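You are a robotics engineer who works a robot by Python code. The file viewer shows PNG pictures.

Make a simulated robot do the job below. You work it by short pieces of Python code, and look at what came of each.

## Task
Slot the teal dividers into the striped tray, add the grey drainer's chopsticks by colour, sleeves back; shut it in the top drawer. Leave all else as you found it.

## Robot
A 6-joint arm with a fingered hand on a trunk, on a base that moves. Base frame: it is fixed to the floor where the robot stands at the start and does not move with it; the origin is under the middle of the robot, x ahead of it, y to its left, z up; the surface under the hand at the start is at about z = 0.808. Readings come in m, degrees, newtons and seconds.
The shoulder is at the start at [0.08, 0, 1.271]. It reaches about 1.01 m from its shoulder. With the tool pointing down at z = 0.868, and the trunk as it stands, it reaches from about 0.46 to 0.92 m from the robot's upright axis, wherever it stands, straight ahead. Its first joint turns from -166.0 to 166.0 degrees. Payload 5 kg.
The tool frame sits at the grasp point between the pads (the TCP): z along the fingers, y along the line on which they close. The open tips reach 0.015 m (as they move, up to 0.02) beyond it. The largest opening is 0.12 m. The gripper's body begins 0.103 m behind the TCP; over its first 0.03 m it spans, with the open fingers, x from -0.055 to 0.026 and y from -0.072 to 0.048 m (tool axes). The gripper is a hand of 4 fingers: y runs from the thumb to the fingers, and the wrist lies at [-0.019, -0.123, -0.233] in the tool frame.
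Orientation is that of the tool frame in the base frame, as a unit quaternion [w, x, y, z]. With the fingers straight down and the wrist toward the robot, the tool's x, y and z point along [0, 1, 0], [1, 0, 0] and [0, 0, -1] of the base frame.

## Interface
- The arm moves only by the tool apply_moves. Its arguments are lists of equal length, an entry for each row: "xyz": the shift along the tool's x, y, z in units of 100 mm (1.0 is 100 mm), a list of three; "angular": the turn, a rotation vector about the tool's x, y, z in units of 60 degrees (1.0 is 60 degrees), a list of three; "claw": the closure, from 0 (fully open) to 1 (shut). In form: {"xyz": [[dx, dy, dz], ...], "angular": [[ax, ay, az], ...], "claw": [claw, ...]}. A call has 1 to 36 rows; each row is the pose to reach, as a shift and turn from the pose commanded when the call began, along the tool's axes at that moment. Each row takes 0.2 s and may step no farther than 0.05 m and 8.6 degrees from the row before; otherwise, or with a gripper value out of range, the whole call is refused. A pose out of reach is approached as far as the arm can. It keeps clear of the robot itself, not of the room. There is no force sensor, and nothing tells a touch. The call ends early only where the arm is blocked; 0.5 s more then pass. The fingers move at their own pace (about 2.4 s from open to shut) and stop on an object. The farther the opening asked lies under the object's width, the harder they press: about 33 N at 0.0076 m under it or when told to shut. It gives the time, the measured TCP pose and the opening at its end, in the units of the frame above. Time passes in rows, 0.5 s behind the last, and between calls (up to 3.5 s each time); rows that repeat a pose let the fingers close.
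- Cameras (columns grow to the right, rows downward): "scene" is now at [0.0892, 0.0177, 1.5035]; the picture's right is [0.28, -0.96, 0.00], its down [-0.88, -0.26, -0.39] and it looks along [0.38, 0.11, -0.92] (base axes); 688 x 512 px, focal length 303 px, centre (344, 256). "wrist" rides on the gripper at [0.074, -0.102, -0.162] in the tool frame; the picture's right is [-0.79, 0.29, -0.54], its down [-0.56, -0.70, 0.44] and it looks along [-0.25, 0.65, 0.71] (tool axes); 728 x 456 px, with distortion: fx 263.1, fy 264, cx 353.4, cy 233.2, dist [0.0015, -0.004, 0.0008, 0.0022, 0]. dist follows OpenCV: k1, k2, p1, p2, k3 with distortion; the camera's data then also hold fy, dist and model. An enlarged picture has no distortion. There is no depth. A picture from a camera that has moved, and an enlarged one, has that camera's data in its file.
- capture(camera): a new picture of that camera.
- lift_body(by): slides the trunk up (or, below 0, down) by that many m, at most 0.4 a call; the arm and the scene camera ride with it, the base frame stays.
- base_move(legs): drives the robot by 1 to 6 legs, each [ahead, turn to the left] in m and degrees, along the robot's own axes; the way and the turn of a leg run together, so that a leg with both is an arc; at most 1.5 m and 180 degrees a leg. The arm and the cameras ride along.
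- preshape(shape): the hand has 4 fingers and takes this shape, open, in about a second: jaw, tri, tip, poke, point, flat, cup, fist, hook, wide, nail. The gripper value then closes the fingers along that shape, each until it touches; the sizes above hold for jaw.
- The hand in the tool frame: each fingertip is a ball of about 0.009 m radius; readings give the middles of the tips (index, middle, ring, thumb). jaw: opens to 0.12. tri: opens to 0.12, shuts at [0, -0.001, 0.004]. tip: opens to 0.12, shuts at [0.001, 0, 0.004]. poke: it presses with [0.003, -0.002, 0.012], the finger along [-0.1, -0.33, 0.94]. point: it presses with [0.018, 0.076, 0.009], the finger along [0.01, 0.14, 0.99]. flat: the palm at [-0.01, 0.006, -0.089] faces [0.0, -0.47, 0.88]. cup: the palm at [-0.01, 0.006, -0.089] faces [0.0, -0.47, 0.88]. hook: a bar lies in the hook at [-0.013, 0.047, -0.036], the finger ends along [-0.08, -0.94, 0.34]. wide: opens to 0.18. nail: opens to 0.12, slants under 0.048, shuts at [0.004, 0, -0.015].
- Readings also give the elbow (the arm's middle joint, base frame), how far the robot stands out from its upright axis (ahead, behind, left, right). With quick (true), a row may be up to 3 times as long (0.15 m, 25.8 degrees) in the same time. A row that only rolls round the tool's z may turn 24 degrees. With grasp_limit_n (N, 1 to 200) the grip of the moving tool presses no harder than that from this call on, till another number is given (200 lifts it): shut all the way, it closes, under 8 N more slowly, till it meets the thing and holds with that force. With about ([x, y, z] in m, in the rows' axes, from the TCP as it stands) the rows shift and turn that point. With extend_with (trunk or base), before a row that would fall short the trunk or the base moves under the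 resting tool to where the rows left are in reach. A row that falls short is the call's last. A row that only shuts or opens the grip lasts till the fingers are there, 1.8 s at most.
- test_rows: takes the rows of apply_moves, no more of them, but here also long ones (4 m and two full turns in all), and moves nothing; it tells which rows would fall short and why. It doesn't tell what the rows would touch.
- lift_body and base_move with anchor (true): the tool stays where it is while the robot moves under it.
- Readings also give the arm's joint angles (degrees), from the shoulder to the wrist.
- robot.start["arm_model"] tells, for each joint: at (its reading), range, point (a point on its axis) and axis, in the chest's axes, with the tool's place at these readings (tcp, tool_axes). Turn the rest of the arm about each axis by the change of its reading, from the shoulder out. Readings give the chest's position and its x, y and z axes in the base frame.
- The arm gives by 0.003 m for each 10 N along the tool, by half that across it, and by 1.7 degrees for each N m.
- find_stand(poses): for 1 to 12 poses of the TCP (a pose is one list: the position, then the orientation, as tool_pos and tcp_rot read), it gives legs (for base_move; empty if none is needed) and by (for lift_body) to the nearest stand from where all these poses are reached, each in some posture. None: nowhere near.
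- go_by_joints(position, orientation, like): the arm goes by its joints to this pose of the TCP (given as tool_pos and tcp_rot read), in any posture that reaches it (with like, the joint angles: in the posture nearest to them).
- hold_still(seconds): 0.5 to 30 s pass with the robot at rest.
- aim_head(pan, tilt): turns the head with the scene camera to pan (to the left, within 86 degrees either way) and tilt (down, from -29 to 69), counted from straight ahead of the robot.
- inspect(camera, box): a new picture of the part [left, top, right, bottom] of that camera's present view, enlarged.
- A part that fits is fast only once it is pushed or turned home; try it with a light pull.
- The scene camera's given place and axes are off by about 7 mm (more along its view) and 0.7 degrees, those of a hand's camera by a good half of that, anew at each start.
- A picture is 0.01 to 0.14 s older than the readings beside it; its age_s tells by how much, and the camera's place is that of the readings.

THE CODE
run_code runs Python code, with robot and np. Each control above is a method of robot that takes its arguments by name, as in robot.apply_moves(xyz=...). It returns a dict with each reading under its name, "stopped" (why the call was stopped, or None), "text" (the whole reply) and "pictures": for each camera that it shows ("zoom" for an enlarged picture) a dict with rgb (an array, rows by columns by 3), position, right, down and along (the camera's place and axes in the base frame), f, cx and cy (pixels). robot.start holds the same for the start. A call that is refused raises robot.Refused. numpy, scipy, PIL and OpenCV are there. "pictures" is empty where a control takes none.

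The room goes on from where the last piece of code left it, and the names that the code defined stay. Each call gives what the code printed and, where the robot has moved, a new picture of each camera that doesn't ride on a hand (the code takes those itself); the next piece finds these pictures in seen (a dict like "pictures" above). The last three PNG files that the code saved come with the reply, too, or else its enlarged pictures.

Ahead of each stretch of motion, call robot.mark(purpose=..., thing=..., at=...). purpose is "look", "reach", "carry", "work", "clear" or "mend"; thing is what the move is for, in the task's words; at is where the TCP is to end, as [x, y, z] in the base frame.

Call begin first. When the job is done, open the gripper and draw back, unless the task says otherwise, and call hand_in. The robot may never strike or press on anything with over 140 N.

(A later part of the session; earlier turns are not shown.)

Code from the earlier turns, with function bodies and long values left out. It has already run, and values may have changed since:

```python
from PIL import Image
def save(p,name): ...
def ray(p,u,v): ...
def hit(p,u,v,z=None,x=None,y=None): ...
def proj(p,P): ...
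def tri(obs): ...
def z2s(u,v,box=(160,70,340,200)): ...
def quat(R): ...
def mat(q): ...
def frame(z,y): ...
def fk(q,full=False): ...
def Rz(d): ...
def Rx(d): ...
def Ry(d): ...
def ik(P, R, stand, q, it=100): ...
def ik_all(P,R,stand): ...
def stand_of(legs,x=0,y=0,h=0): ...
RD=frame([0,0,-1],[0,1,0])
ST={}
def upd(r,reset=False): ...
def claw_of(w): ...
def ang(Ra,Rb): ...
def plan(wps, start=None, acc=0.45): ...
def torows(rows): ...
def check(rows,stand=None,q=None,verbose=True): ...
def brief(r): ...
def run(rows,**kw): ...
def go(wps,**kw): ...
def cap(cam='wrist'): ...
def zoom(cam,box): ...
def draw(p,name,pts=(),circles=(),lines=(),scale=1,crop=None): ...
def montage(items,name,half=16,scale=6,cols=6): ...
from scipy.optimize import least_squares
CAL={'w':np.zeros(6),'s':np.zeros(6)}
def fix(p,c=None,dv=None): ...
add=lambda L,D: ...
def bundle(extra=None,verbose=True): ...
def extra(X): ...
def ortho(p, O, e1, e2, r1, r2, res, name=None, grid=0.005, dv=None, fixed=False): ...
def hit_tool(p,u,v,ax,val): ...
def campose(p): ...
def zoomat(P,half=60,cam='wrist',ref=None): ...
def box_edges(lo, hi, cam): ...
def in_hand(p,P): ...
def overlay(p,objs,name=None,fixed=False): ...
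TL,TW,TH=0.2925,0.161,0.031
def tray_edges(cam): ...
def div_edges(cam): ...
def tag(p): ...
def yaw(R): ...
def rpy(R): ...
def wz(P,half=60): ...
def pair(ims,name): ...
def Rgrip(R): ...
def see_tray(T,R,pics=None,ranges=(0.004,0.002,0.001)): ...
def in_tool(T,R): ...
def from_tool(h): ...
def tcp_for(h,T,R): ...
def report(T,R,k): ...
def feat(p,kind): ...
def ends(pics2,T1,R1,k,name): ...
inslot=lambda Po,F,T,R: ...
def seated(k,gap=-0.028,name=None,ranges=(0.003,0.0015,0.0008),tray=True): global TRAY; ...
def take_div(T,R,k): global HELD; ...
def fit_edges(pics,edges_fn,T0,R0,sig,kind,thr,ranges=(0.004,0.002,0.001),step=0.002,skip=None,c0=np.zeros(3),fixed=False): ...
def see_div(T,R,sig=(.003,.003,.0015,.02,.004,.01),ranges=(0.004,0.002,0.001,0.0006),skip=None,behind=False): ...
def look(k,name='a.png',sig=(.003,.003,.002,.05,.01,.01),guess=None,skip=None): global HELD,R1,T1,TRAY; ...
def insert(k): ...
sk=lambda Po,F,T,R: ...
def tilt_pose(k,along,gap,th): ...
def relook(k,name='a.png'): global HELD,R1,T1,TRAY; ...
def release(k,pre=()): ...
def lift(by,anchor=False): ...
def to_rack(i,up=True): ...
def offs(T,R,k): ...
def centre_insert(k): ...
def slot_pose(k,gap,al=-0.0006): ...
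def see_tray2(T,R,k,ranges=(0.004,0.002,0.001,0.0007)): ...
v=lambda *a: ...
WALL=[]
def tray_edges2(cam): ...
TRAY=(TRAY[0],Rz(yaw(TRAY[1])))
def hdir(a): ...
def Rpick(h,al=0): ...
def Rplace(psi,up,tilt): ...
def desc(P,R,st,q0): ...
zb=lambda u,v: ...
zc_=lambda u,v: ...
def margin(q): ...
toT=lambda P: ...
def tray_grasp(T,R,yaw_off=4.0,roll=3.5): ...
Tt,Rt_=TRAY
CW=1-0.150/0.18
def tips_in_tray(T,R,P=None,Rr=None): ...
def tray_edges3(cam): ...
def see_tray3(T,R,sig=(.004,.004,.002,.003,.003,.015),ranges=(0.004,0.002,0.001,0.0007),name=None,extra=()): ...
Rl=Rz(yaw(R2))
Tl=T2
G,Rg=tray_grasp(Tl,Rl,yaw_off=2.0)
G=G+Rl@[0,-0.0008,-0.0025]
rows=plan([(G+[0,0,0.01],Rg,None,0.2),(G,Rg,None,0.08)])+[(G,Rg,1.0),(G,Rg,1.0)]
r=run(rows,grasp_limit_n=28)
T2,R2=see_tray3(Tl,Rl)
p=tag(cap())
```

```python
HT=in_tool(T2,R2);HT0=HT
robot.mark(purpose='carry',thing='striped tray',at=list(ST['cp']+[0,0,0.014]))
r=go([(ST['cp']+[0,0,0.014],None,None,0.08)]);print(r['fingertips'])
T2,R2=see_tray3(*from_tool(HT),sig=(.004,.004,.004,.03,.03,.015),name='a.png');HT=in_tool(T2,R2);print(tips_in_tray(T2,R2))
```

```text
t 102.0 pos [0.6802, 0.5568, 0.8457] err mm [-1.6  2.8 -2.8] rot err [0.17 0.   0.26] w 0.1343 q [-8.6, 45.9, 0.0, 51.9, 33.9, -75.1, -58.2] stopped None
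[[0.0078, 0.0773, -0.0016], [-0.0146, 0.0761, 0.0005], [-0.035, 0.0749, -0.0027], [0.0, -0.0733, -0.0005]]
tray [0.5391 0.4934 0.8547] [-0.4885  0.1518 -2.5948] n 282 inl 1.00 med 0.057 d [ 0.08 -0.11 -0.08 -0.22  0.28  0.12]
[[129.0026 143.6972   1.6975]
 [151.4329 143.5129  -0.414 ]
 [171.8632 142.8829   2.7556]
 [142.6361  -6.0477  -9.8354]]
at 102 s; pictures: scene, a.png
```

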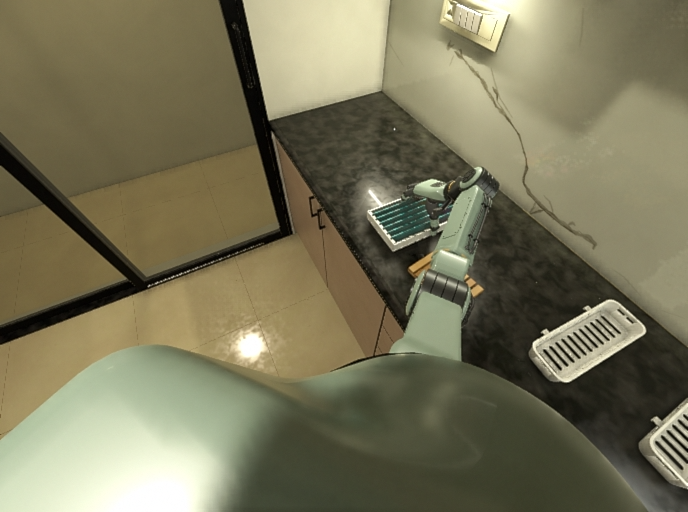

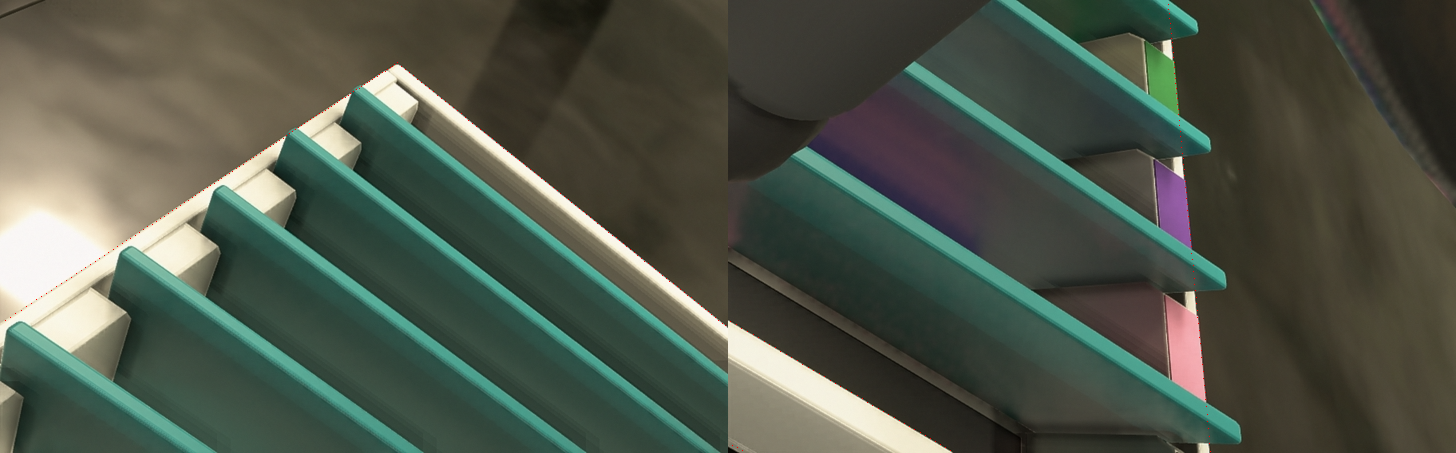

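```python
A=ST['stand'];B=(0.075,-0.08,-28.0,A[3])
def tray_from_centre(c,psi,zrim):
    R=Rz(psi);return np.array([c[0],c[1],zrim])-R@[TL/2,TW/2,0],R
Pf,Rf=tcp_for(HT,*tray_from_centre((0.565,-0.385),-92.6,0.8393))
M=Rz(A[2]-B[2]);Pa=np.array([A[0],A[1],0])+M@(Pf-[B[0],B[1],0])+[0,0,0.085];Ra=M@Rf
print(Pf,Pa)
c=ST['cp'].copy()
rows=plan([(c+[-0.003,-0.01,0.035],None,None,0.35),(Pa+[0.02,0.10,-0.005],Rz(12)@Ra,None,0.6),(Pa,Ra,None,0.5)],acc=0.15)
check(rows)
robot.mark(purpose='carry',thing='striped tray',at=list(Pf))
r=run(rows);print(r['fingertips'],r['stands out'],r['robot x, y, heading'])
T2,R2=see_tray3(*from_tool(HT),sig=(.004,.004,.004,.03,.03,.015));print(tips_in_tray(T2,R2))
save(cap(),'a.png')
```

```text
[ 0.5519 -0.3779  0.8341] [0.6011 0.2199 0.9191]
rows 18 maxerr 0.0000 maxstep [2. 4. 0. 8. 1. 3. 3.] min [  -9.   12.    0.   52.   29. -102.  -58.] max [ 18.  46.   0. 124.  34. -75. -31.] end [  18.   12.    0.  124.   29. -102.  -31.]
t 106.2 pos [0.5998, 0.2217, 0.9162] err mm [-1.3  1.8 -2.9] rot err [0.4  0.28 0.12] w 0.1341 q [18.0, 11.1, 0.0, 123.9, 28.8, -102.1, -31.0] stopped None
[[0.0078, 0.0773, -0.0016], [-0.0146, 0.0761, 0.0005], [-0.0361, 0.0744, -0.0027], [0.0, -0.0733, -0.0005]] [0.659, 0.296, 0.338, 0.338] [0.0807, 0.016, 25.2]
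tray [0.4507 0.2568 0.9238] [ -0.0859  -0.1833 -39.4771] n 273 inl 0.99 med 0.043 d [ 0.31 -0.08 -0.17 -0.09 -0.18 -0.03]
[[128.6711 143.7657   2.0216]
 [151.0946 143.5954  -0.162 ]
 [172.6539 142.5153   2.9057]
 [142.3396  -5.9551  -9.7795]]
at 107 s; pictures: scene, a.png
```

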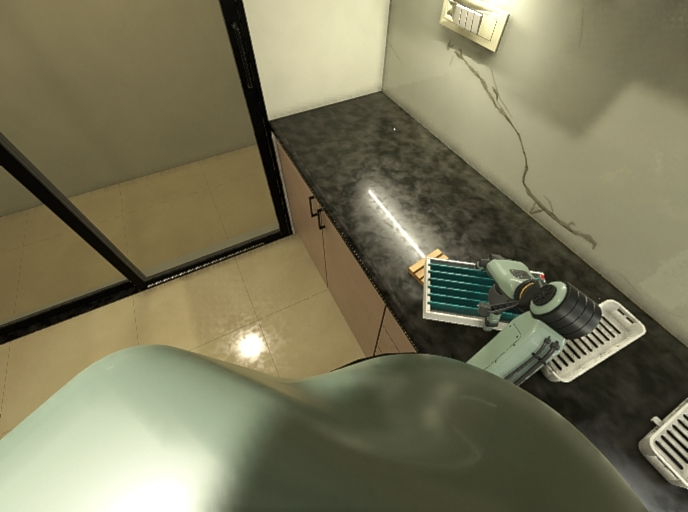

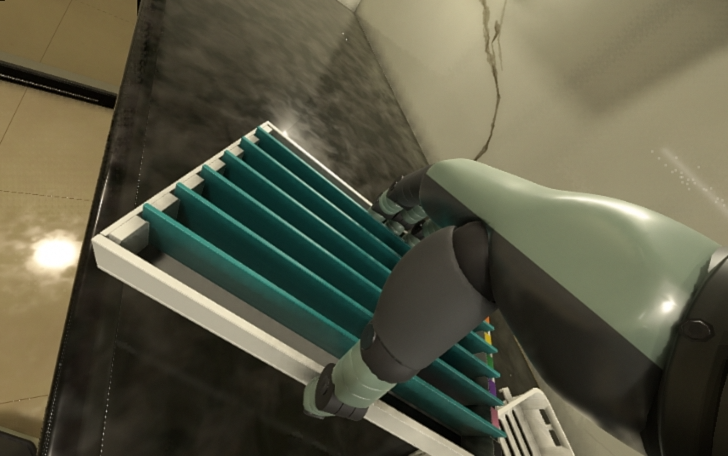

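```python
def drive(legs,anchor=False):
    s0=ST['stand'];r=robot.base_move(legs=legs,anchor=anchor);upd(r);s1=ST['stand']
    if not anchor:
        M=Rz(s1[2]-s0[2]);ST['cp']=np.array([s1[0],s1[1],0])+M@(ST['cp']-[s0[0],s0[1],0]);ST['cR']=M@ST['cR']
    brief(r);print('stand',np.round(s1,4),r['robot x, y, heading']);return r
robot.mark(purpose='carry',thing='striped tray',at=list(Pf))
r=drive([[-0.108,0],[0,-53.2],[0.108,0]]);print(r['text'][:300])
r=robot.aim_head(pan=-10,tilt=45)
T2,R2=see_tray3(*from_tool(HT),sig=(.004,.004,.004,.03,.03,.015));print(tips_in_tray(T2,R2))
W5=tag(cap());save(W5,'a.png')
```

```text
t 122.8 pos [0.5533, -0.3727, 0.918] err mm [ 1.2  1.9 -1.1] rot err [ 0.26 -0.15  0.05] w 0.1338 q [17.9, 11.2, 0.0, 123.9, 28.8, -102.2, -31.0] stopped None
stand [  0.0745  -0.0771 -27.9822   1.3199] [0.0805, -0.0784, -28.1]
time: 122.8
tool_pos: [0.5533, -0.3727, 0.918]
tcp_rot: [0.025, 0.709, 0.705, 0.026]
gripper_width: 0.1338
shape: wide
fingertips: [[0.0076, 0.0771, -0.0024], [-0.0134, 0.0755, 0.0016], [-0.0362, 0.0738, -0.0036], [0.0005, -0.0737, -0.0002]]
joint angles: [17.9, 11.2, 0.0, 123.9, 28.8, -102.2, -31.0
tray [ 0.4908 -0.2324  0.9236] [ -0.2217  -0.2349 -92.6259] n 263 inl 0.99 med 0.041 d [ 0.62 -0.68 -0.4  -0.22 -0.23 -0.04]
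[[128.5513 144.1023   3.2054]
 [149.5823 143.6293  -0.9216]
 [172.4514 142.4526   4.1173]
 [141.5559  -5.7323 -10.0743]]
at 125 s; pictures: scene, a.png
```

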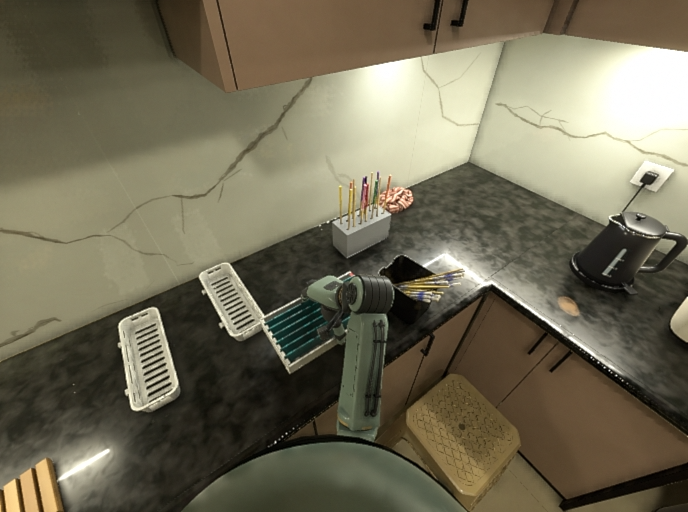

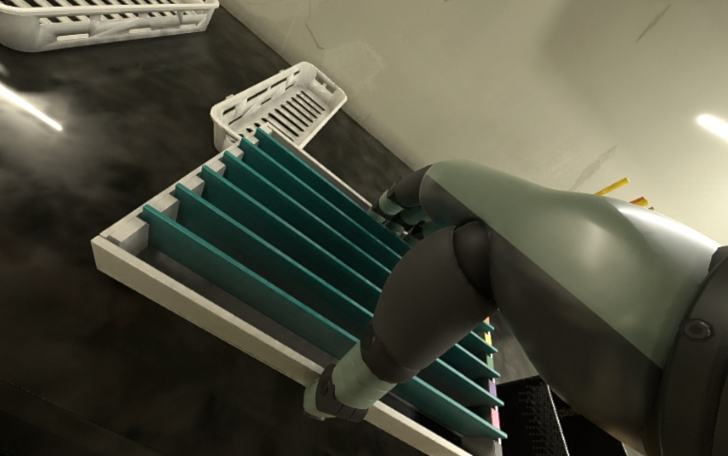

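```python
S5=seen['scene'];S5['cam']='s'
Zs=zoom('scene',[190,255,310,345]);Zs['cam']='s';save(Zs,'a.png')
Zw=tag(zoom('wrist',[195,50,365,165]));save(Zw,'b.png')
Zc=tag(zoom('wrist',[470,350,640,456]));save(Zc,'c.png')
print(proj(Zs,T2+R2@[0,TW,0]),proj(Zs,T2+R2@[0,0,0]))
```

```text
[[382.4461 357.3036]] [[550.9336 639.4787]]
at 128 s; pictures: a.png, b.png, c.png
```

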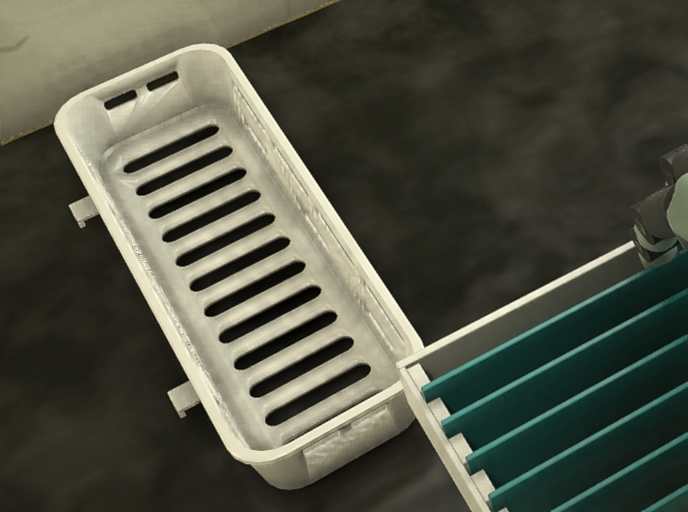

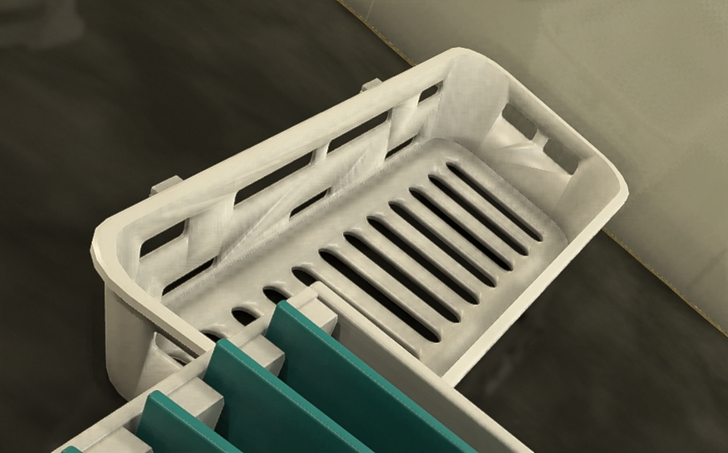

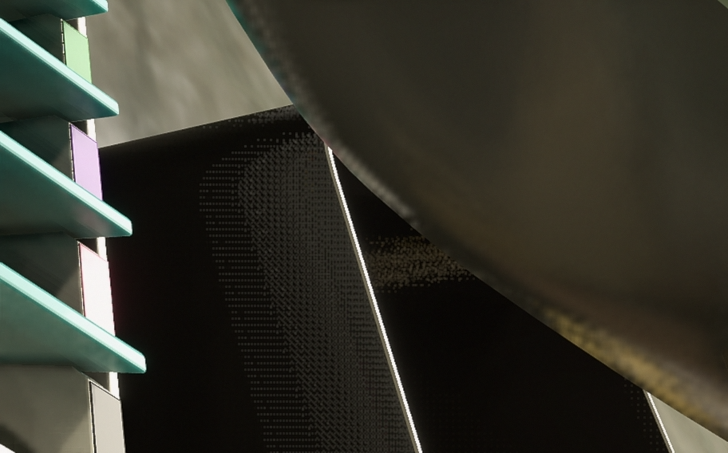

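```python
du,dv_=397-382.4,363-357.3
for s,w in (((240,456),(95,245)),((58,115),(457,49)),((222,46),(627,190))):
    print(tri([(Zs,s[0]-du,s[1]-dv_),(fix(Zw),*w)]))
for z in (0.86,0.87): print([hit(Zs,q[0]-du,q[1]-dv_,z=z) for q in [(260,460),(395,392),(422,350)]],hit(fix(Zw),200,356,z=z),hit(fix(Zw),452,385,z=z))
for z in (0.92,0.93,0.94): print([hit(fix(Zc),*q,z=z) for q in [(330,150),(420,450)]])
print([T2+R2@e for e in ([0,TW,0],[TL,TW,0],[TL,0,0])])
```

```text
(array([ 0.7028, -0.1672,  0.8503]), [0.00034755335632526054, 0.00034755335632530684])
(array([ 0.9669, -0.1728,  0.8552]), [0.001386380924702941, 0.0013863809247030025])
(array([ 0.9606, -0.2692,  0.8581]), [0.001726304265270851, 0.0017263042652708516])
[array([ 0.6883, -0.1736,  0.86  ]), array([ 0.6831, -0.2404,  0.86  ]), array([ 0.6968, -0.2619,  0.86  ])] [ 0.6787 -0.2127  0.86  ] [ 0.7409 -0.2687  0.86  ]
[array([ 0.6811, -0.1733,  0.87  ]), array([ 0.676 , -0.2391,  0.87  ]), array([ 0.6895, -0.2603,  0.87  ])] [ 0.6675 -0.2166  0.87  ] [ 0.7268 -0.27    0.87  ]
[array([ 0.5809, -0.6293,  0.92  ]), array([ 0.5213, -0.6357,  0.92  ])]
[array([ 0.5717, -0.6077,  0.93  ]), array([ 0.516 , -0.6137,  0.93  ])]
[array([ 0.5625, -0.5862,  0.94  ]), array([ 0.5106, -0.5918,  0.94  ])]
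[array([ 0.6516, -0.2398,  0.923 ]), array([ 0.6382, -0.532 ,  0.9242]), array([ 0.4774, -0.5246,  0.9248])]
at 128 s; pictures: none, as the robot has not moved
```

```python
HT=in_tool(T2,R2);cen=T2+R2@[TL/2,TW/2,0]
Pf,Rf=tcp_for(HT,*tray_from_centre(cen[:2],-92.6,0.8388))
robot.mark(purpose='carry',thing='striped tray',at=list(Pf))
rows=plan([(Pf+[0,0,0.012],Rf,None,0.5),(Pf,Rf,None,0.08)],acc=0.2);check(rows)
r=run(rows)
T2,R2=see_tray3(*from_tool(HT),sig=(.004,.004,.004,.03,.03,.015));print(tips_in_tray(T2,R2))
```

```text
rows 8 maxerr 0.0000 maxstep [0. 2. 0. 2. 0. 4. 2.] min [  18.    5.    0.  116.   28. -102.  -38.] max [ 18.  11.   0. 124.  29. -89. -31.] end [ 18.   5.   0. 116.  28. -89. -38.]
t 129.9 pos [0.5522, -0.3722, 0.8345] err mm [0.1 2.3 0.6] rot err [ 0.2  -0.08  0.11] w 0.1338 q [18.0, 4.7, 0.0, 116.1, 28.3, -89.5, -37.8] stopped None
tray [ 0.4906 -0.232   0.8388] [ -0.1449  -0.1498 -92.5933] n 278 inl 0.99 med 0.038 d [-0.42 -0.13  0.13 -0.14 -0.15  0.01]
[[128.8852 144.1517   2.8753]
 [150.0039 143.76    -0.9019]
 [172.0568 143.1562   2.5198]
 [141.9362  -5.5771 -10.4111]]
at 130 s; pictures: scene, 423_zoom.png, 424_zoom.png, 425_zoom.png
```

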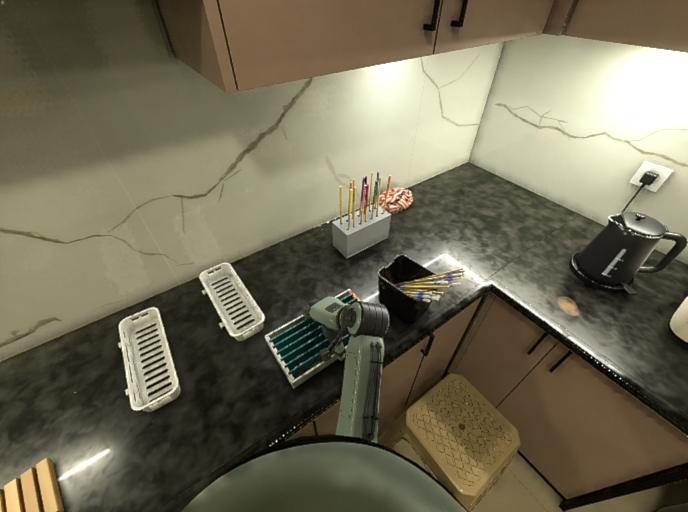

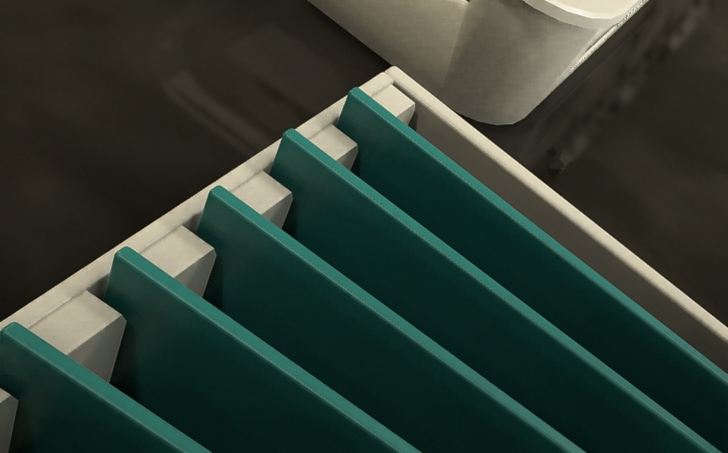

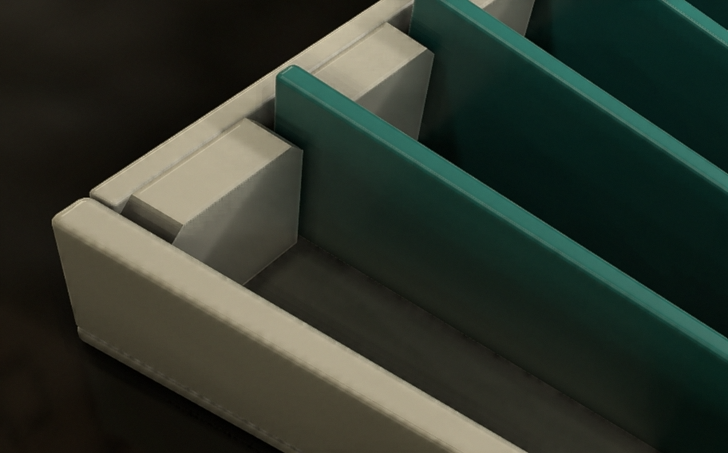

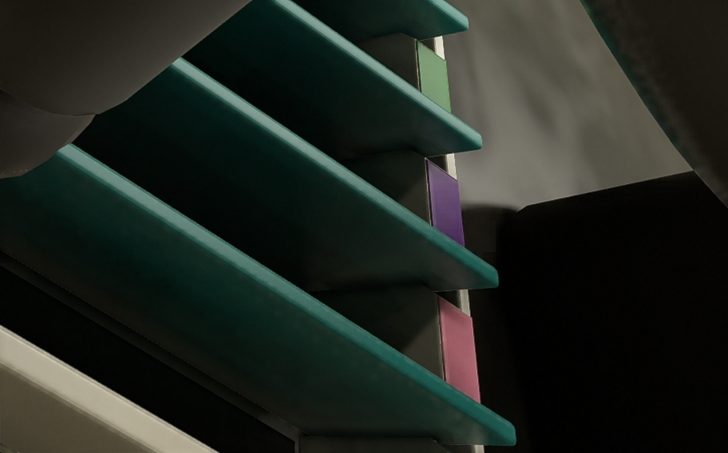

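```python
c=ST['cp'].copy();R_=ST['cR'];CW2=1-0.148/0.18
robot.mark(purpose='clear',thing='striped tray',at=list(c+[0,0,0.06]))
a=c-R_[:,1]*0.001
r=run([(c,R_,CW2),(a,R_,CW2),(a,R_,CW2)]+plan([(a+[0,0,0.01],None,None,0.1),(a+[0,0,0.06],None,None,0.6)],start=(a,R_,CW2)))
T2,R2=see_tray3(T2,Rz(yaw(R2)),name='a.png');TRAY=(T2,Rz(yaw(R2)))
r=robot.preshape(shape='tri');upd(r);ST['claw']=0.0
Sc=cap('scene');Sc['cam']='s'
Zd=zoom('scene',[322,165,422,260]);Zd['cam']='s';save(Zd,'b.png');save(cap(),'c.png')
```

```text
t 133.0 pos [0.5515, -0.3738, 0.8942] err mm [0.4 0.7 0.3] rot err [ 0.36 -0.25  0.11] w 0.1492 q [18.3, 9.0, 0.0, 122.0, 29.0, -98.4, -33.0] stopped None
tray [ 0.4942 -0.2312  0.8393] [ -0.401   -0.213  -92.7837] n 330 inl 0.96 med 0.067 d [-0.73  3.11  0.51 -0.4  -0.21 -0.19]
at 134 s; pictures: scene, a.png, b.png, c.png
```

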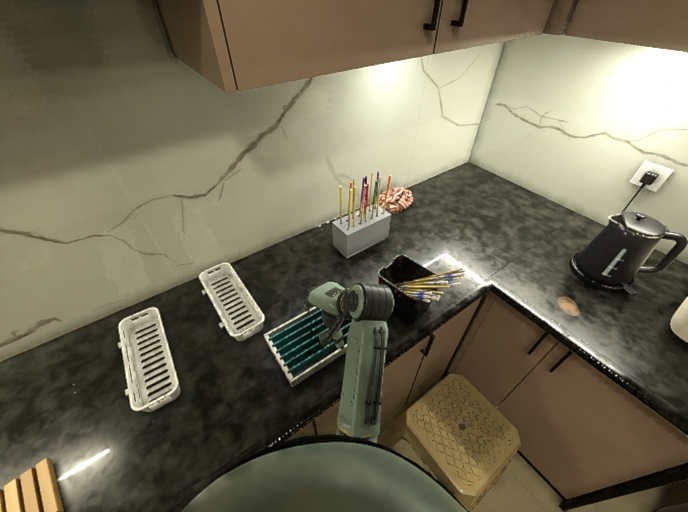

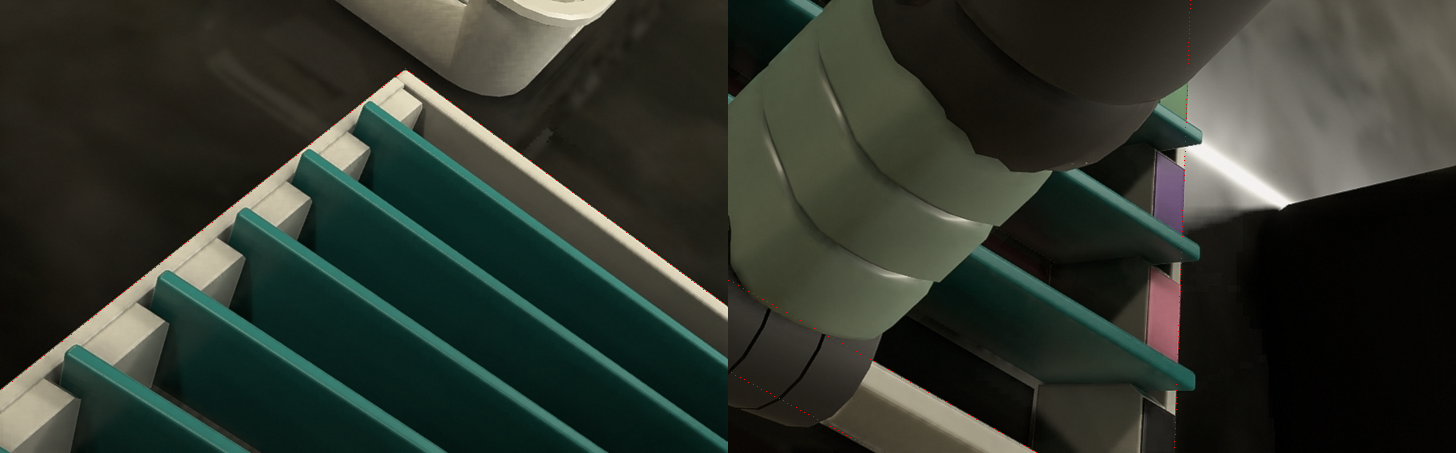

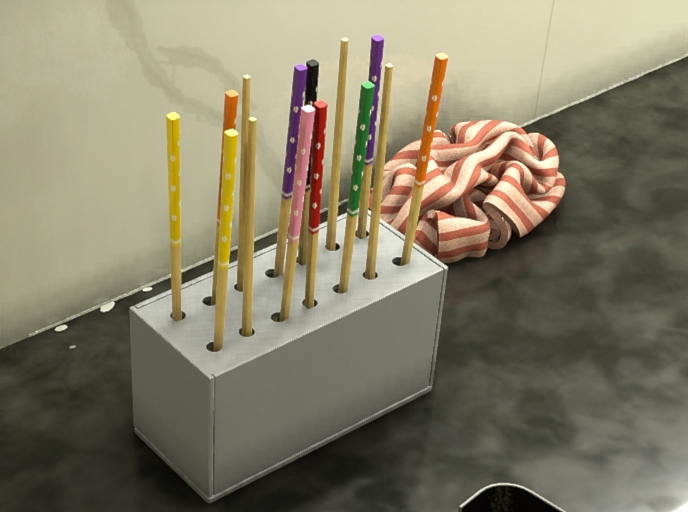

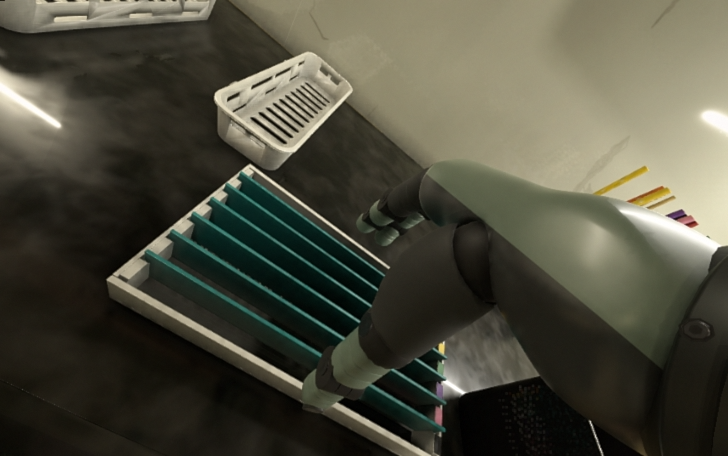

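```python
W6=tag(cap())
W6a=tag(zoom('wrist',[595,155,716,255]));save(W6a,'a.png')
Ze=zoom('scene',[330,168,400,232]);Ze['cam']='s'
draw(Ze,'b.png',scale=1.6)
Zt6=zoom('scene',[255,280,375,390]);Zt6['cam']='s'
T2,R2=TRAY
draw(Zt6,'c.png',pts=[T2+R2@e for e in ([0,0,0],[0,TW,0],[TL,TW,0],[0,0,-TH])])
print(Ze['f'],Zt6['f'],[proj(Zt6,T2+R2@e) for e in ([0,0,0],[0,TW,0],[TL,TW,0],[0,0,-TH])])
```

```text
2422.8 1409.7 [array([[226.9279, 474.6168]]), array([[ 97.9048, 252.2349]]), array([[498.7472,  30.217 ]]), array([[234.1637, 498.344 ]])]
at 134 s; pictures: a.png, b.png, c.png
```

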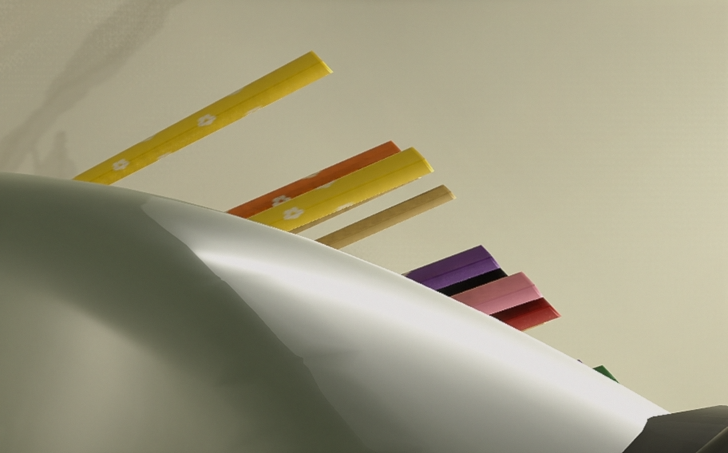

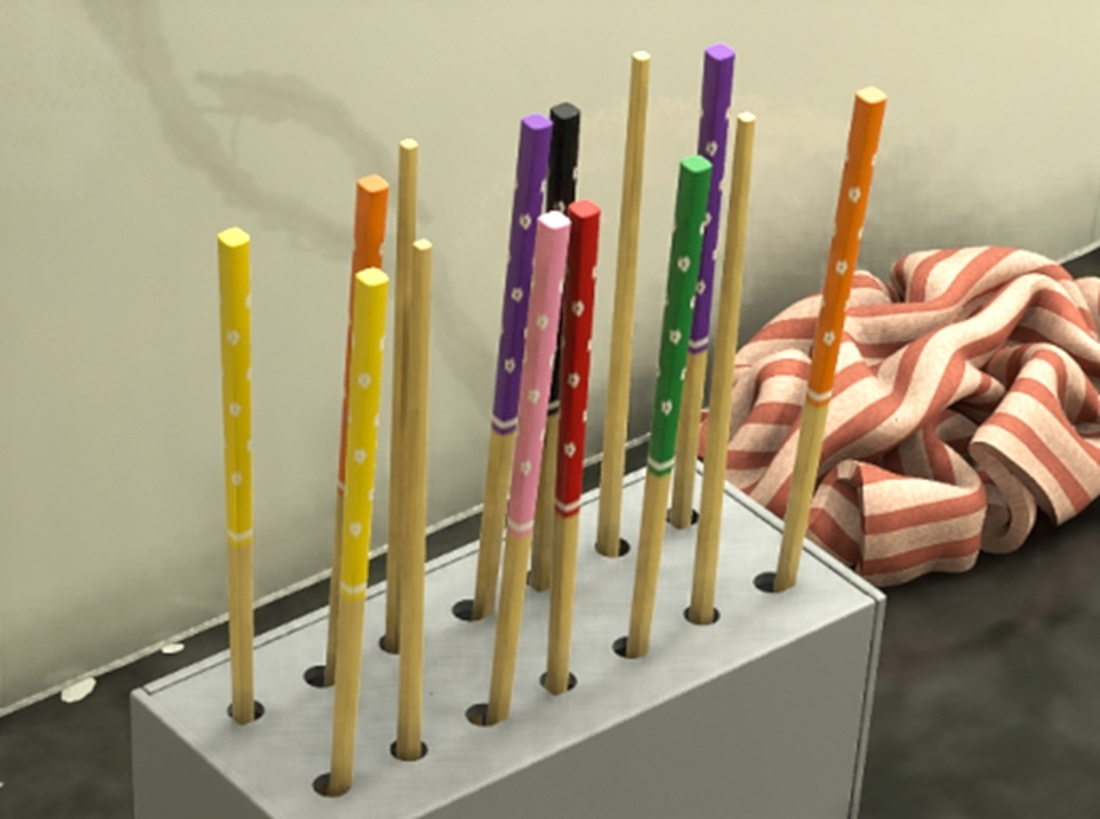

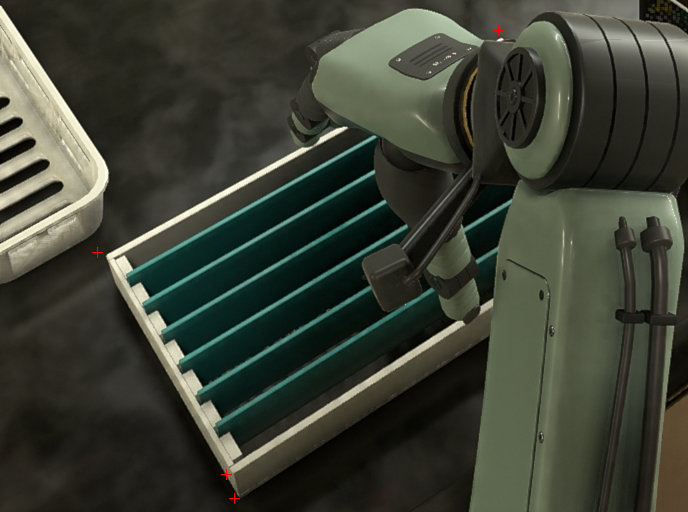

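```python
TOPpx=dict(B1=(234,237),F1=(372,275),B2=(372,183),F2=(422,244),B3=(408,144),F3=(554,218),B4=(536,122),F4=(584,208),B5=(565,110),F5=(695,162),B6=(641,56),F6=(745,117),B7=(719,51),F7=(870,95))
BOTpx=dict(B1=(243,710),F1=(341,783),B2=(332,675),F2=(409,748),B3=(396,642),F3=(498,714),B4=(483,609),F4=(557,680),B5=(540,580),F5=(637,647),B6=(609,546),F6=(702,613),B7=(682,517),F7=(785,581))
HOLpx=dict(B1=(246,712),F1=(331,785),B2=(322,677),F2=(409,750),B3=(397,644),F3=(484,715),B4=(470,610),F4=(559,681),B5=(543,579),F5=(630,648),B6=(612,548),F6=(702,615),B7=(680,518),F7=(771,582))
sc16=lambda q:((q[0]+.5)/1.6-.5,(q[1]+.5)/1.6-.5)
SOBS=[('t'+k,Ze,*sc16(q)) for k,q in TOPpx.items()]+[('d_bNR',Zd,210,501),('d_tNR',Zd,213,378),('d_tNL',Zd,130,309),('d_tFR',Zd,446,266),('d_bFR',Zd,432,390),('d_bNL',Zd,134,433)]
KNOWN=[(T2+R2@[0,0,0],Zt6,233,470),(T2+R2@[0,TW,0],Zt6,106,258),(T2+R2@[0,0,-TH],Zt6,240,495)]
WOBS=[('tB1',W6a,322,61),('tF1',W6a,424,159),('tF2',W6a,449,192),('tF3',W6a,532,285),('tF4',W6a,551,307),('tB4',W6a,491,257)]
def scene_fit(verbose=True):
    names=sorted({o[0] for o in SOBS});X0=[]
    for n in names:
        o=[o for o in SOBS if o[0]==n][0];X0.append(hit(o[1],o[2],o[3],z=1.066 if n[0]=='t' else (0.808 if n[2]=='b' else 0.915)))
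    wv=sorted({id(o[1]['tp'].tobytes()) and o[1]['tp'].tobytes() for o in WOBS})
    def un(x): return x[:6],x[6],x[7],dict(zip(wv,x[8:8+6*len(wv)].reshape(-1,6))),dict(zip(names,x[8+6*len(wv):].reshape(-1,3)))
    def res(x):
        cs,zt,zh,dv,Xs=un(x);R=list(cs[:3]/0.007)+list(cs[3:]/0.012);C={}
        def F(p,**k):
            if id(p) not in C: C[id(p)]=fix(p,**k)
            return C[id(p)]
        for n,p,u,v_ in SOBS: R+=list((proj(F(p,c=cs),Xs[n])[0]-[u,v_])/1.2)
        for P,p,u,v_ in KNOWN: R+=list((proj(F(p,c=cs),P)[0]-[u,v_])/2.0)
        for n,p,u,v_ in WOBS: R+=list((proj(F(p,dv=dv[p['tp'].tobytes()]),Xs[n])[0]-[u,v_])/2.0)
        for d in dv.values(): R+=list(d[:3]/0.001)+list(d[3:]/0.003)
        for n in names:
            R.append((Xs[n][2]-(zt if n[0]=='t' else (0.808 if n[2]=='b' else zh)))/(0.0004 if n[0]=='t' else 0.0007))
        for a in ('NR','FR','NL'): R+=list((Xs['d_b'+a]-Xs['d_t'+a])[:2]/0.0007)
        return np.array(R)
    s=least_squares(res,np.r_[CAL['s'],1.066,0.915,np.zeros(6*len(wv)),np.ravel(X0)],x_scale=1e-3)
    cs,zt,zh,dv,Xs=un(s.x);CAL['s']=cs.copy()
    print('cost',s.cost,'cs',cs[:3]*1000,np.degrees(cs[3:]),'ztop',zt,'zhole',zh,[np.r_[d[:3]*1000,np.degrees(d[3:])].round(2) for d in dv.values()])
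    S={}
    for k in TOPpx: S[k]=dict(top=Xs['t'+k],bot=hit(fix(Ze),*sc16(BOTpx[k]),z=zh),hole=hit(fix(Ze),*sc16(HOLpx[k]),z=zh))
    if verbose:
        for k in S: d=S[k]['top']-S[k]['bot'];print(k,S[k]['top'],S[k]['bot'],'off hole',((S[k]['bot']-S[k]['hole'])[:2]*1000).round(1),'lean',np.degrees(d[:2]/d[2]).round(1))
        for n in names:
            if n[0]=='d': print(n,Xs[n])
    return S,Xs
STK,XS=scene_fit()
```

```text
cost 8.197492633195205 cs [  0.6292   0.9364 -11.5248] [ 0.3267 -0.203  -0.0848] ztop 1.076976910434212 zhole 0.9184165687630288 [array([-0.22, -0.45,  0.02,  0.05, -0.03, -0.1 ])]
B1 [ 0.826  -0.64    1.0767] [ 0.8364 -0.6493  0.9184] off hole [1.2 0.1] lean [-3.8  3.4]
F1 [ 0.7913 -0.6557  1.077 ] [ 0.7951 -0.6511  0.9184] off hole [-1.  -2.7] lean [-1.3 -1.7]
B2 [ 0.8241 -0.6821  1.077 ] [ 0.8335 -0.6784  0.9184] off hole [-1.  -2.8] lean [-3.4 -1.3]
F2 [ 0.7947 -0.674   1.077 ] [ 0.7953 -0.675   0.9184] off hole [ 0.7 -0.5] lean [-0.2  0.3]
B3 [ 0.833  -0.7009  1.077 ] [ 0.8342 -0.7019  0.9184] off hole [ 0.9 -0.4] lean [-0.4  0.4]
F3 [ 0.7837 -0.7072  1.077 ] [ 0.7917 -0.7037  0.9184] off hole [-2.  -3.3] lean [-2.9 -1.2]
B4 [ 0.8211 -0.7333  1.0771] [ 0.8309 -0.7311  0.9184] off hole [-1.9 -3.2] lean [-3.5 -0.8]
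F4 [ 0.7823 -0.716   1.0771] [ 0.7932 -0.7264  0.9184] off hole [0.7 0.1] lean [-3.9  3.8]
B5 [ 0.8212 -0.7431  1.077 ] [ 0.8313 -0.7528  0.9184] off hole [0.2 1. ] lean [-3.7  3.5]
F5 [ 0.7819 -0.7523  1.077 ] [ 0.7907 -0.7539  0.9184] off hole [-0.9 -1.9] lean [-3.2  0.6]
B6 [ 0.8297 -0.7766  1.077 ] [ 0.8315 -0.7792  0.9184] off hole [1.3 0. ] lean [-0.6  1. ]
F6 [ 0.7903 -0.777   1.077 ] [ 0.7911 -0.779   0.9184] off hole [ 0.7 -0.6] lean [-0.3  0.7]
B7 [ 0.8191 -0.7944  1.077 ] [ 0.829  -0.8055  0.9184] off hole [ 0.  -0.8] lean [-3.6  4. ]
F7 [ 0.7786 -0.8098  1.077 ] [ 0.7877 -0.8079  0.9184] off hole [-2.1 -3.5] lean [-3.3 -0.7]
d_bFR [ 0.765  -0.826   0.8079]
d_bNL [ 0.8602 -0.6286  0.808 ]
d_bNR [ 0.7731 -0.6287  0.8081]
d_tFR [ 0.7654 -0.8258  0.9185]
d_tNL [ 0.8602 -0.6287  0.9185]
d_tNR [ 0.7728 -0.6288  0.9183]
at 134 s; pictures: none, as the robot has not moved
```

```python
DOWN={'F2','B3','F6','B6'};SL=0.265;GD=0.04;ZS=0.0045
def hand_caps(w):
    y=w/2+0.009;C=[]
    for x in (0.011,-0.011):
        ch=[((x,y,0.0045),.009),((x,y+0.009,-0.017),.0105),((x,y*0.6+0.028,-0.044),.012),((x,0.035,-0.085),.013)]
        C+=list(zip(ch[:-1],ch[1:]))
    ch=[((0,-y,0.003),.010),((0,-y*0.8-0.016,-0.02),.012),((0,-y*0.3-0.035,-0.056),.014),((0,-0.045,-0.10),.022)];C+=list(zip(ch[:-1],ch[1:]))
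    ch=[((-0.033,-0.008,-0.066),.009),((-0.034,0.0,-0.04),.011),((-0.034,0.025,-0.04),.012),((-0.034,0.035,-0.085),.013)];C+=list(zip(ch[:-1],ch[1:]))
    C+=[(((0.005,0.025,-0.1),.022),((0.0,-0.05,-0.15),.025)),(((-0.036,0.025,-0.1),.022),((-0.036,-0.05,-0.15),.025)),(((-0.019,-0.06,-0.15),.04),((-0.019,-0.123,-0.233),.05)),(((0.074,-0.102,-0.162),.02),((0.02,-0.10,-0.19),.012))]
    P=[];r=[]
    for (a,ra),(b,rb) in C:
        n=max(2,int(np.linalg.norm(np.subtract(a,b))/0.005));P+=list(np.linspace(a,b,n));r+=list(np.linspace(ra,rb,n))
    return np.array(P),np.array(r)
def segd(P,a,b):
    d=b-a;t=np.clip((P-a)@d/(d@d),0,1);return np.linalg.norm(P-a-t[:,None]*d,axis=1)
def grasp_pose(k,h,al=10,gd=GD,S=None):
    s=S or STK[k];u=s['bot']-s['top'];u/=np.linalg.norm(u);pt=s['top']+u*gd
    zh=hdir(h)-u*(hdir(h)@u);zh/=np.linalg.norm(zh);a=np.radians(al)
    z=zh*np.cos(a)+u*np.sin(a);x=(u*np.cos(a)-zh*np.sin(a))*(-1 if k in DOWN else 1)
    R=np.stack([x,np.cross(z,x),z],1);return pt-z*ZS,R,u
def clear_sticks(P,R,w,others):
    H,r=hand_caps(w);H=P+H@R.T
    return min([(segd(H,STK[o]['top'],STK[o]['bot'])-r-(0.003 if o in DOWN else 0.0045)).min() for o in others]+[1])
ORDER=['F1','B1','F2','B2','F3','B3','F4','B4','F5','B5','F6','B6','F7','B7']
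st=ST['stand']
for i,k in enumerate(ORDER):
    out=[]
    for h in ((-10,-20,-30,-40,-50,-60) if k in DOWN else (-55,-65,-75,-85,-95)):
        P,R,u=grasp_pose(k,h);w=0.014 if k in DOWN else 0.018
        c=min(clear_sticks(P-R[:,2]*b,R,ww,ORDER[i+1:]) for b,ww in ((0,w),(0.015,w),(0.03,w),(0,0.003)))
        q,e=ik(P,R,(st[0],st[1],st[2],1.29),[10,40,0,70,0,-30,90 if k in DOWN else -90])
        out.append('%d: %.1f q4 %d q6 %d%s'%(h,c*1000,q[3],q[5],'' if e<1e-3 else ' X'))
    print(k,' | '.join(out))
```

```text
F1 -55: 6.2 q4 80 q6 -43 | -65: 4.8 q4 83 q6 -37 | -75: 1.8 q4 82 q6 -35 | -85: -1.9 q4 79 q6 -37 | -95: -7.3 q4 73 q6 -42
B1 -55: 15.0 q4 75 q6 -34 | -65: 17.7 q4 77 q6 -27 | -75: 19.9 q4 75 q6 -25 | -85: 22.5 q4 71 q6 -28 | -95: 25.4 q4 63 q6 -36
F2 -10: -0.3 q4 77 q6 -28 | -20: 2.3 q4 76 q6 -34 | -30: 4.3 q4 73 q6 -42 | -40: 5.3 q4 65 q6 -52 | -50: 7.1 q4 54 q6 -62 | -60: 9.4 q4 34 q6 -72
B2 -55: 9.3 q4 68 q6 -36 | -65: 10.6 q4 71 q6 -29 | -75: 8.8 q4 70 q6 -27 | -85: 7.0 q4 67 q6 -29 | -95: 5.1 q4 59 q6 -35
F3 -55: -2.9 q4 71 q6 -41 | -65: -1.3 q4 74 q6 -33 | -75: 0.3 q4 75 q6 -30 | -85: 1.7 q4 72 q6 -30 | -95: 0.6 q4 66 q6 -35
B3 -10: -12.9 q4 63 q6 -22 | -20: -15.3 q4 62 q6 -29 | -30: -9.7 q4 57 q6 -38 | -40: -1.7 q4 48 q6 -49 | -50: 5.9 q4 27 q6 -59 X | -60: 8.8 q4 10 q6 -68 X
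F4 -55: 14.4 q4 68 q6 -38 | -65: 16.4 q4 71 q6 -28 | -75: 13.7 q4 72 q6 -22 | -85: 11.6 q4 69 q6 -23 | -95: 10.2 q4 63 q6 -29
B4 -55: -2.0 q4 55 q6 -35 | -65: -0.3 q4 60 q6 -27 | -75: 1.2 q4 60 q6 -22 | -85: 1.6 q4 57 q6 -23 | -95: 0.1 q4 49 q6 -29
F5 -55: 10.1 q4 59 q6 -39 | -65: 8.9 q4 64 q6 -30 | -75: 6.6 q4 66 q6 -24 | -85: 3.2 q4 63 q6 -23 | -95: -1.0 q4 57 q6 -28
B5 -55: 14.8 q4 51 q6 -34 | -65: 17.4 q4 56 q6 -23 | -75: 19.6 q4 56 q6 -16 | -85: 19.4 q4 52 q6 -17 | -95: 17.6 q4 43 q6 -25
F6 -10: -0.8 q4 54 q6 -17 | -20: 2.0 q4 55 q6 -21 | -30: 4.2 q4 52 q6 -31 | -40: 5.1 q4 44 q6 -41 | -50: 6.8 q4 23 q6 -52 X | -60: 9.1 q4 7 q6 -62 X
B6 -10: -12.7 q4 41 q6 -10 | -20: -10.2 q4 42 q6 -18 | -30: -8.2 q4 37 q6 -29 | -40: -7.7 q4 17 q6 -41 X | -50: -5.7 q4 2 q6 -51 X | -60: -3.1 q4 3 q6 -61 X
F7 -55: 11.6 q4 39 q6 -39 | -65: 9.7 q4 48 q6 -28 | -75: 6.5 q4 51 q6 -20 | -85: 2.3 q4 50 q6 -17 | -95: -2.6 q4 43 q6 -21
B7 -55: 1000.0 q4 28 q6 -34 X | -65: 1000.0 q4 39 q6 -21 | -75: 1000.0 q4 41 q6 -10 | -85: 1000.0 q4 36 q6 -8 | -95: 1000.0 q4 17 q6 -20
at 134 s; pictures: none, as the robot has not moved
```

```python
for ORDER in (['F1','F2','F3','F4','F5','F6','F7','B1','B2','B3','B4','B5','B6','B7'],['B1','F1','B2','F2','F3','F4','B3','F5','B4','B5','F6','F7','B6','B7']):
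  print(ORDER)
  for i,k in enumerate(ORDER):
    out=[]
    for h in ((-10,-20,-30,-40,-50) if k in DOWN else (-35,-45,-55,-65,-75,-85)):
        P,R,u=grasp_pose(k,h,gd=0.04 if k in DOWN else 0.05);w=0.014 if k in DOWN else 0.018
        c=min(clear_sticks(P-R[:,2]*b,R,ww,ORDER[i+1:]) for b,ww in ((0,w),(0.015,w),(0.03,w),(0,0.003)))
        q,e=ik(P,R,(st[0],st[1],st[2],1.29),[10,40,0,70,0,-30,90 if k in DOWN else -90])
        out.append('%d: %.1f (%d,%d)%s'%(h,c*1000,q[3],q[5],'' if e<1e-3 else ' X'))
    print(k,' | '.join(out))
```

```text
['F1', 'F2', 'F3', 'F4', 'F5', 'F6', 'F7', 'B1', 'B2', 'B3', 'B4', 'B5', 'B6', 'B7']
F1 -35: 2.2 (65,-59) | -45: 4.5 (74,-50) | -55: 6.3 (79,-42) | -65: 5.3 (82,-36) | -75: 2.4 (81,-33) | -85: -1.2 (78,-35)
F2 -10: -0.3 (77,-28) | -20: 2.3 (76,-34) | -30: 4.3 (73,-42) | -40: 5.3 (65,-52) | -50: 7.1 (54,-62)
F3 -35: -5.8 (50,-60) | -45: -4.0 (62,-49) | -55: -2.2 (70,-40) | -65: -0.5 (73,-32) | -75: 1.1 (74,-28) | -85: -7.2 (71,-29)
F4 -35: 7.7 (46,-59) | -45: 10.7 (59,-48) | -55: 13.9 (66,-37) | -65: 9.8 (70,-27) | -75: 2.5 (70,-21) | -85: -5.6 (68,-22)
F5 -35: 7.6 (27,-60) X | -45: 10.4 (48,-49) | -55: 10.2 (58,-38) | -65: 8.2 (63,-29) | -75: 4.0 (64,-22) | -85: -6.7 (62,-22)
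F6 -10: -0.8 (54,-17) | -20: 2.0 (55,-21) | -30: 4.2 (52,-31) | -40: 5.1 (44,-41) | -50: 6.8 (23,-52) X
F7 -35: 15.2 (5,-60) X | -45: 13.0 (8,-50) X | -55: 11.5 (37,-38) | -65: 9.8 (47,-28) | -75: 2.4 (50,-19) | -85: -7.1 (48,-16)
B1 -35: 11.4 (60,-54) | -45: 14.3 (69,-43) | -55: 17.4 (74,-33) | -65: 20.5 (75,-25) | -75: 23.2 (74,-23) | -85: 25.0 (69,-27)
B2 -35: 5.5 (48,-55) | -45: 7.3 (60,-45) | -55: 9.1 (67,-36) | -65: 10.8 (70,-28) | -75: 9.2 (69,-25) | -85: 7.4 (65,-28)
B3 -10: -1.1 (63,-22) | -20: 1.7 (62,-29) | -30: 3.9 (57,-38) | -40: 4.9 (48,-49) | -50: 6.6 (27,-59) X
B4 -35: -5.1 (18,-56) X | -45: -3.2 (44,-45) | -55: -1.5 (54,-35) | -65: 0.2 (59,-26) | -75: 1.8 (59,-20) | -85: 2.2 (56,-21)
B5 -35: 11.6 (9,-56) X | -45: 14.8 (38,-45) | -55: 17.6 (49,-33) | -65: 19.4 (54,-22) | -75: 20.9 (55,-14) | -85: 19.0 (51,-15)
B6 -10: -12.4 (41,-10) | -20: -10.2 (42,-18) | -30: -8.2 (37,-29) | -40: -7.7 (17,-41) X | -50: -5.7 (2,-51) X
B7 -35: 1000.0 (3,-55) X | -45: 1000.0 (10,-45) X | -55: 1000.0 (24,-33) X | -65: 1000.0 (36,-21) | -75: 1000.0 (38,-8) | -85: 1000.0 (33,-7)
['B1', 'F1', 'B2', 'F2', 'F3', 'F4', 'B3', 'F5', 'B4', 'B5', 'F6', 'F7', 'B6', 'B7']
B1 -35: -15.7 (60,-54) | -45: -9.3 (69,-43) | -55: -4.5 (74,-33) | -65: 0.3 (75,-25) | -75: 4.3 (74,-23) | -85: 7.3 (69,-27)
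F1 -35: 2.2 (65,-59) | -45: 4.5 (74,-50) | -55: 6.3 (79,-42) | -65: 8.1 (82,-36) | -75: 9.8 (81,-33) | -85: 8.4 (78,-35)
B2 -35: -7.7 (48,-55) | -45: -9.3 (60,-45) | -55: -12.9 (67,-36) | -65: -13.0 (70,-28) | -75: -10.3 (69,-25) | -85: -6.1 (65,-28)
F2 -10: -0.3 (77,-28) | -20: 2.3 (76,-34) | -30: 4.3 (73,-42) | -40: 5.3 (65,-52) | -50: 7.1 (54,-62)
F3 -35: -5.8 (50,-60) | -45: -4.0 (62,-49) | -55: -2.2 (70,-40) | -65: -0.5 (73,-32) | -75: 1.1 (74,-28) | -85: 2.5 (71,-29)
F4 -35: 7.7 (46,-59) | -45: 10.7 (59,-48) | -55: 13.9 (66,-37) | -65: 15.8 (70,-27) | -75: 13.2 (70,-21) | -85: 9.8 (68,-22)
B3 -10: -1.1 (63,-22) | -20: 1.7 (62,-29) | -30: 3.9 (57,-38) | -40: 4.9 (48,-49) | -50: 6.6 (27,-59) X
F5 -35: 7.6 (27,-60) X | -45: 10.4 (48,-49) | -55: 10.2 (58,-38) | -65: 8.2 (63,-29) | -75: 4.1 (64,-22) | -85: -0.8 (62,-22)
B4 -35: -5.1 (18,-56) X | -45: -3.2 (44,-45) | -55: -1.5 (54,-35) | -65: 0.2 (59,-26) | -75: 1.8 (59,-20) | -85: 2.2 (56,-21)
B5 -35: 5.5 (9,-56) X | -45: 10.7 (38,-45) | -55: 14.6 (49,-33) | -65: 17.3 (54,-22) | -75: 19.5 (55,-14) | -85: 19.0 (51,-15)
F6 -10: -0.8 (54,-17) | -20: 2.0 (55,-21) | -30: 4.2 (52,-31) | -40: 5.1 (44,-41) | -50: 6.8 (23,-52) X
F7 -35: 15.2 (5,-60) X | -45: 13.0 (8,-50) X | -55: 11.5 (37,-38) | -65: 9.8 (47,-28) | -75: 6.8 (50,-19) | -85: 2.7 (48,-16)
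B6 -10: -12.4 (41,-10) | -20: -10.2 (42,-18) | -30: -8.2 (37,-29) | -40: -7.7 (17,-41) X | -50: -5.7 (2,-51) X
B7 -35: 1000.0 (3,-55) X | -45: 1000.0 (10,-45) X | -55: 1000.0 (24,-33) X | -65: 1000.0 (36,-21) | -75: 1000.0 (38,-8) | -85: 1000.0 (33,-7)
at 134 s; pictures: none, as the robot has not moved
```

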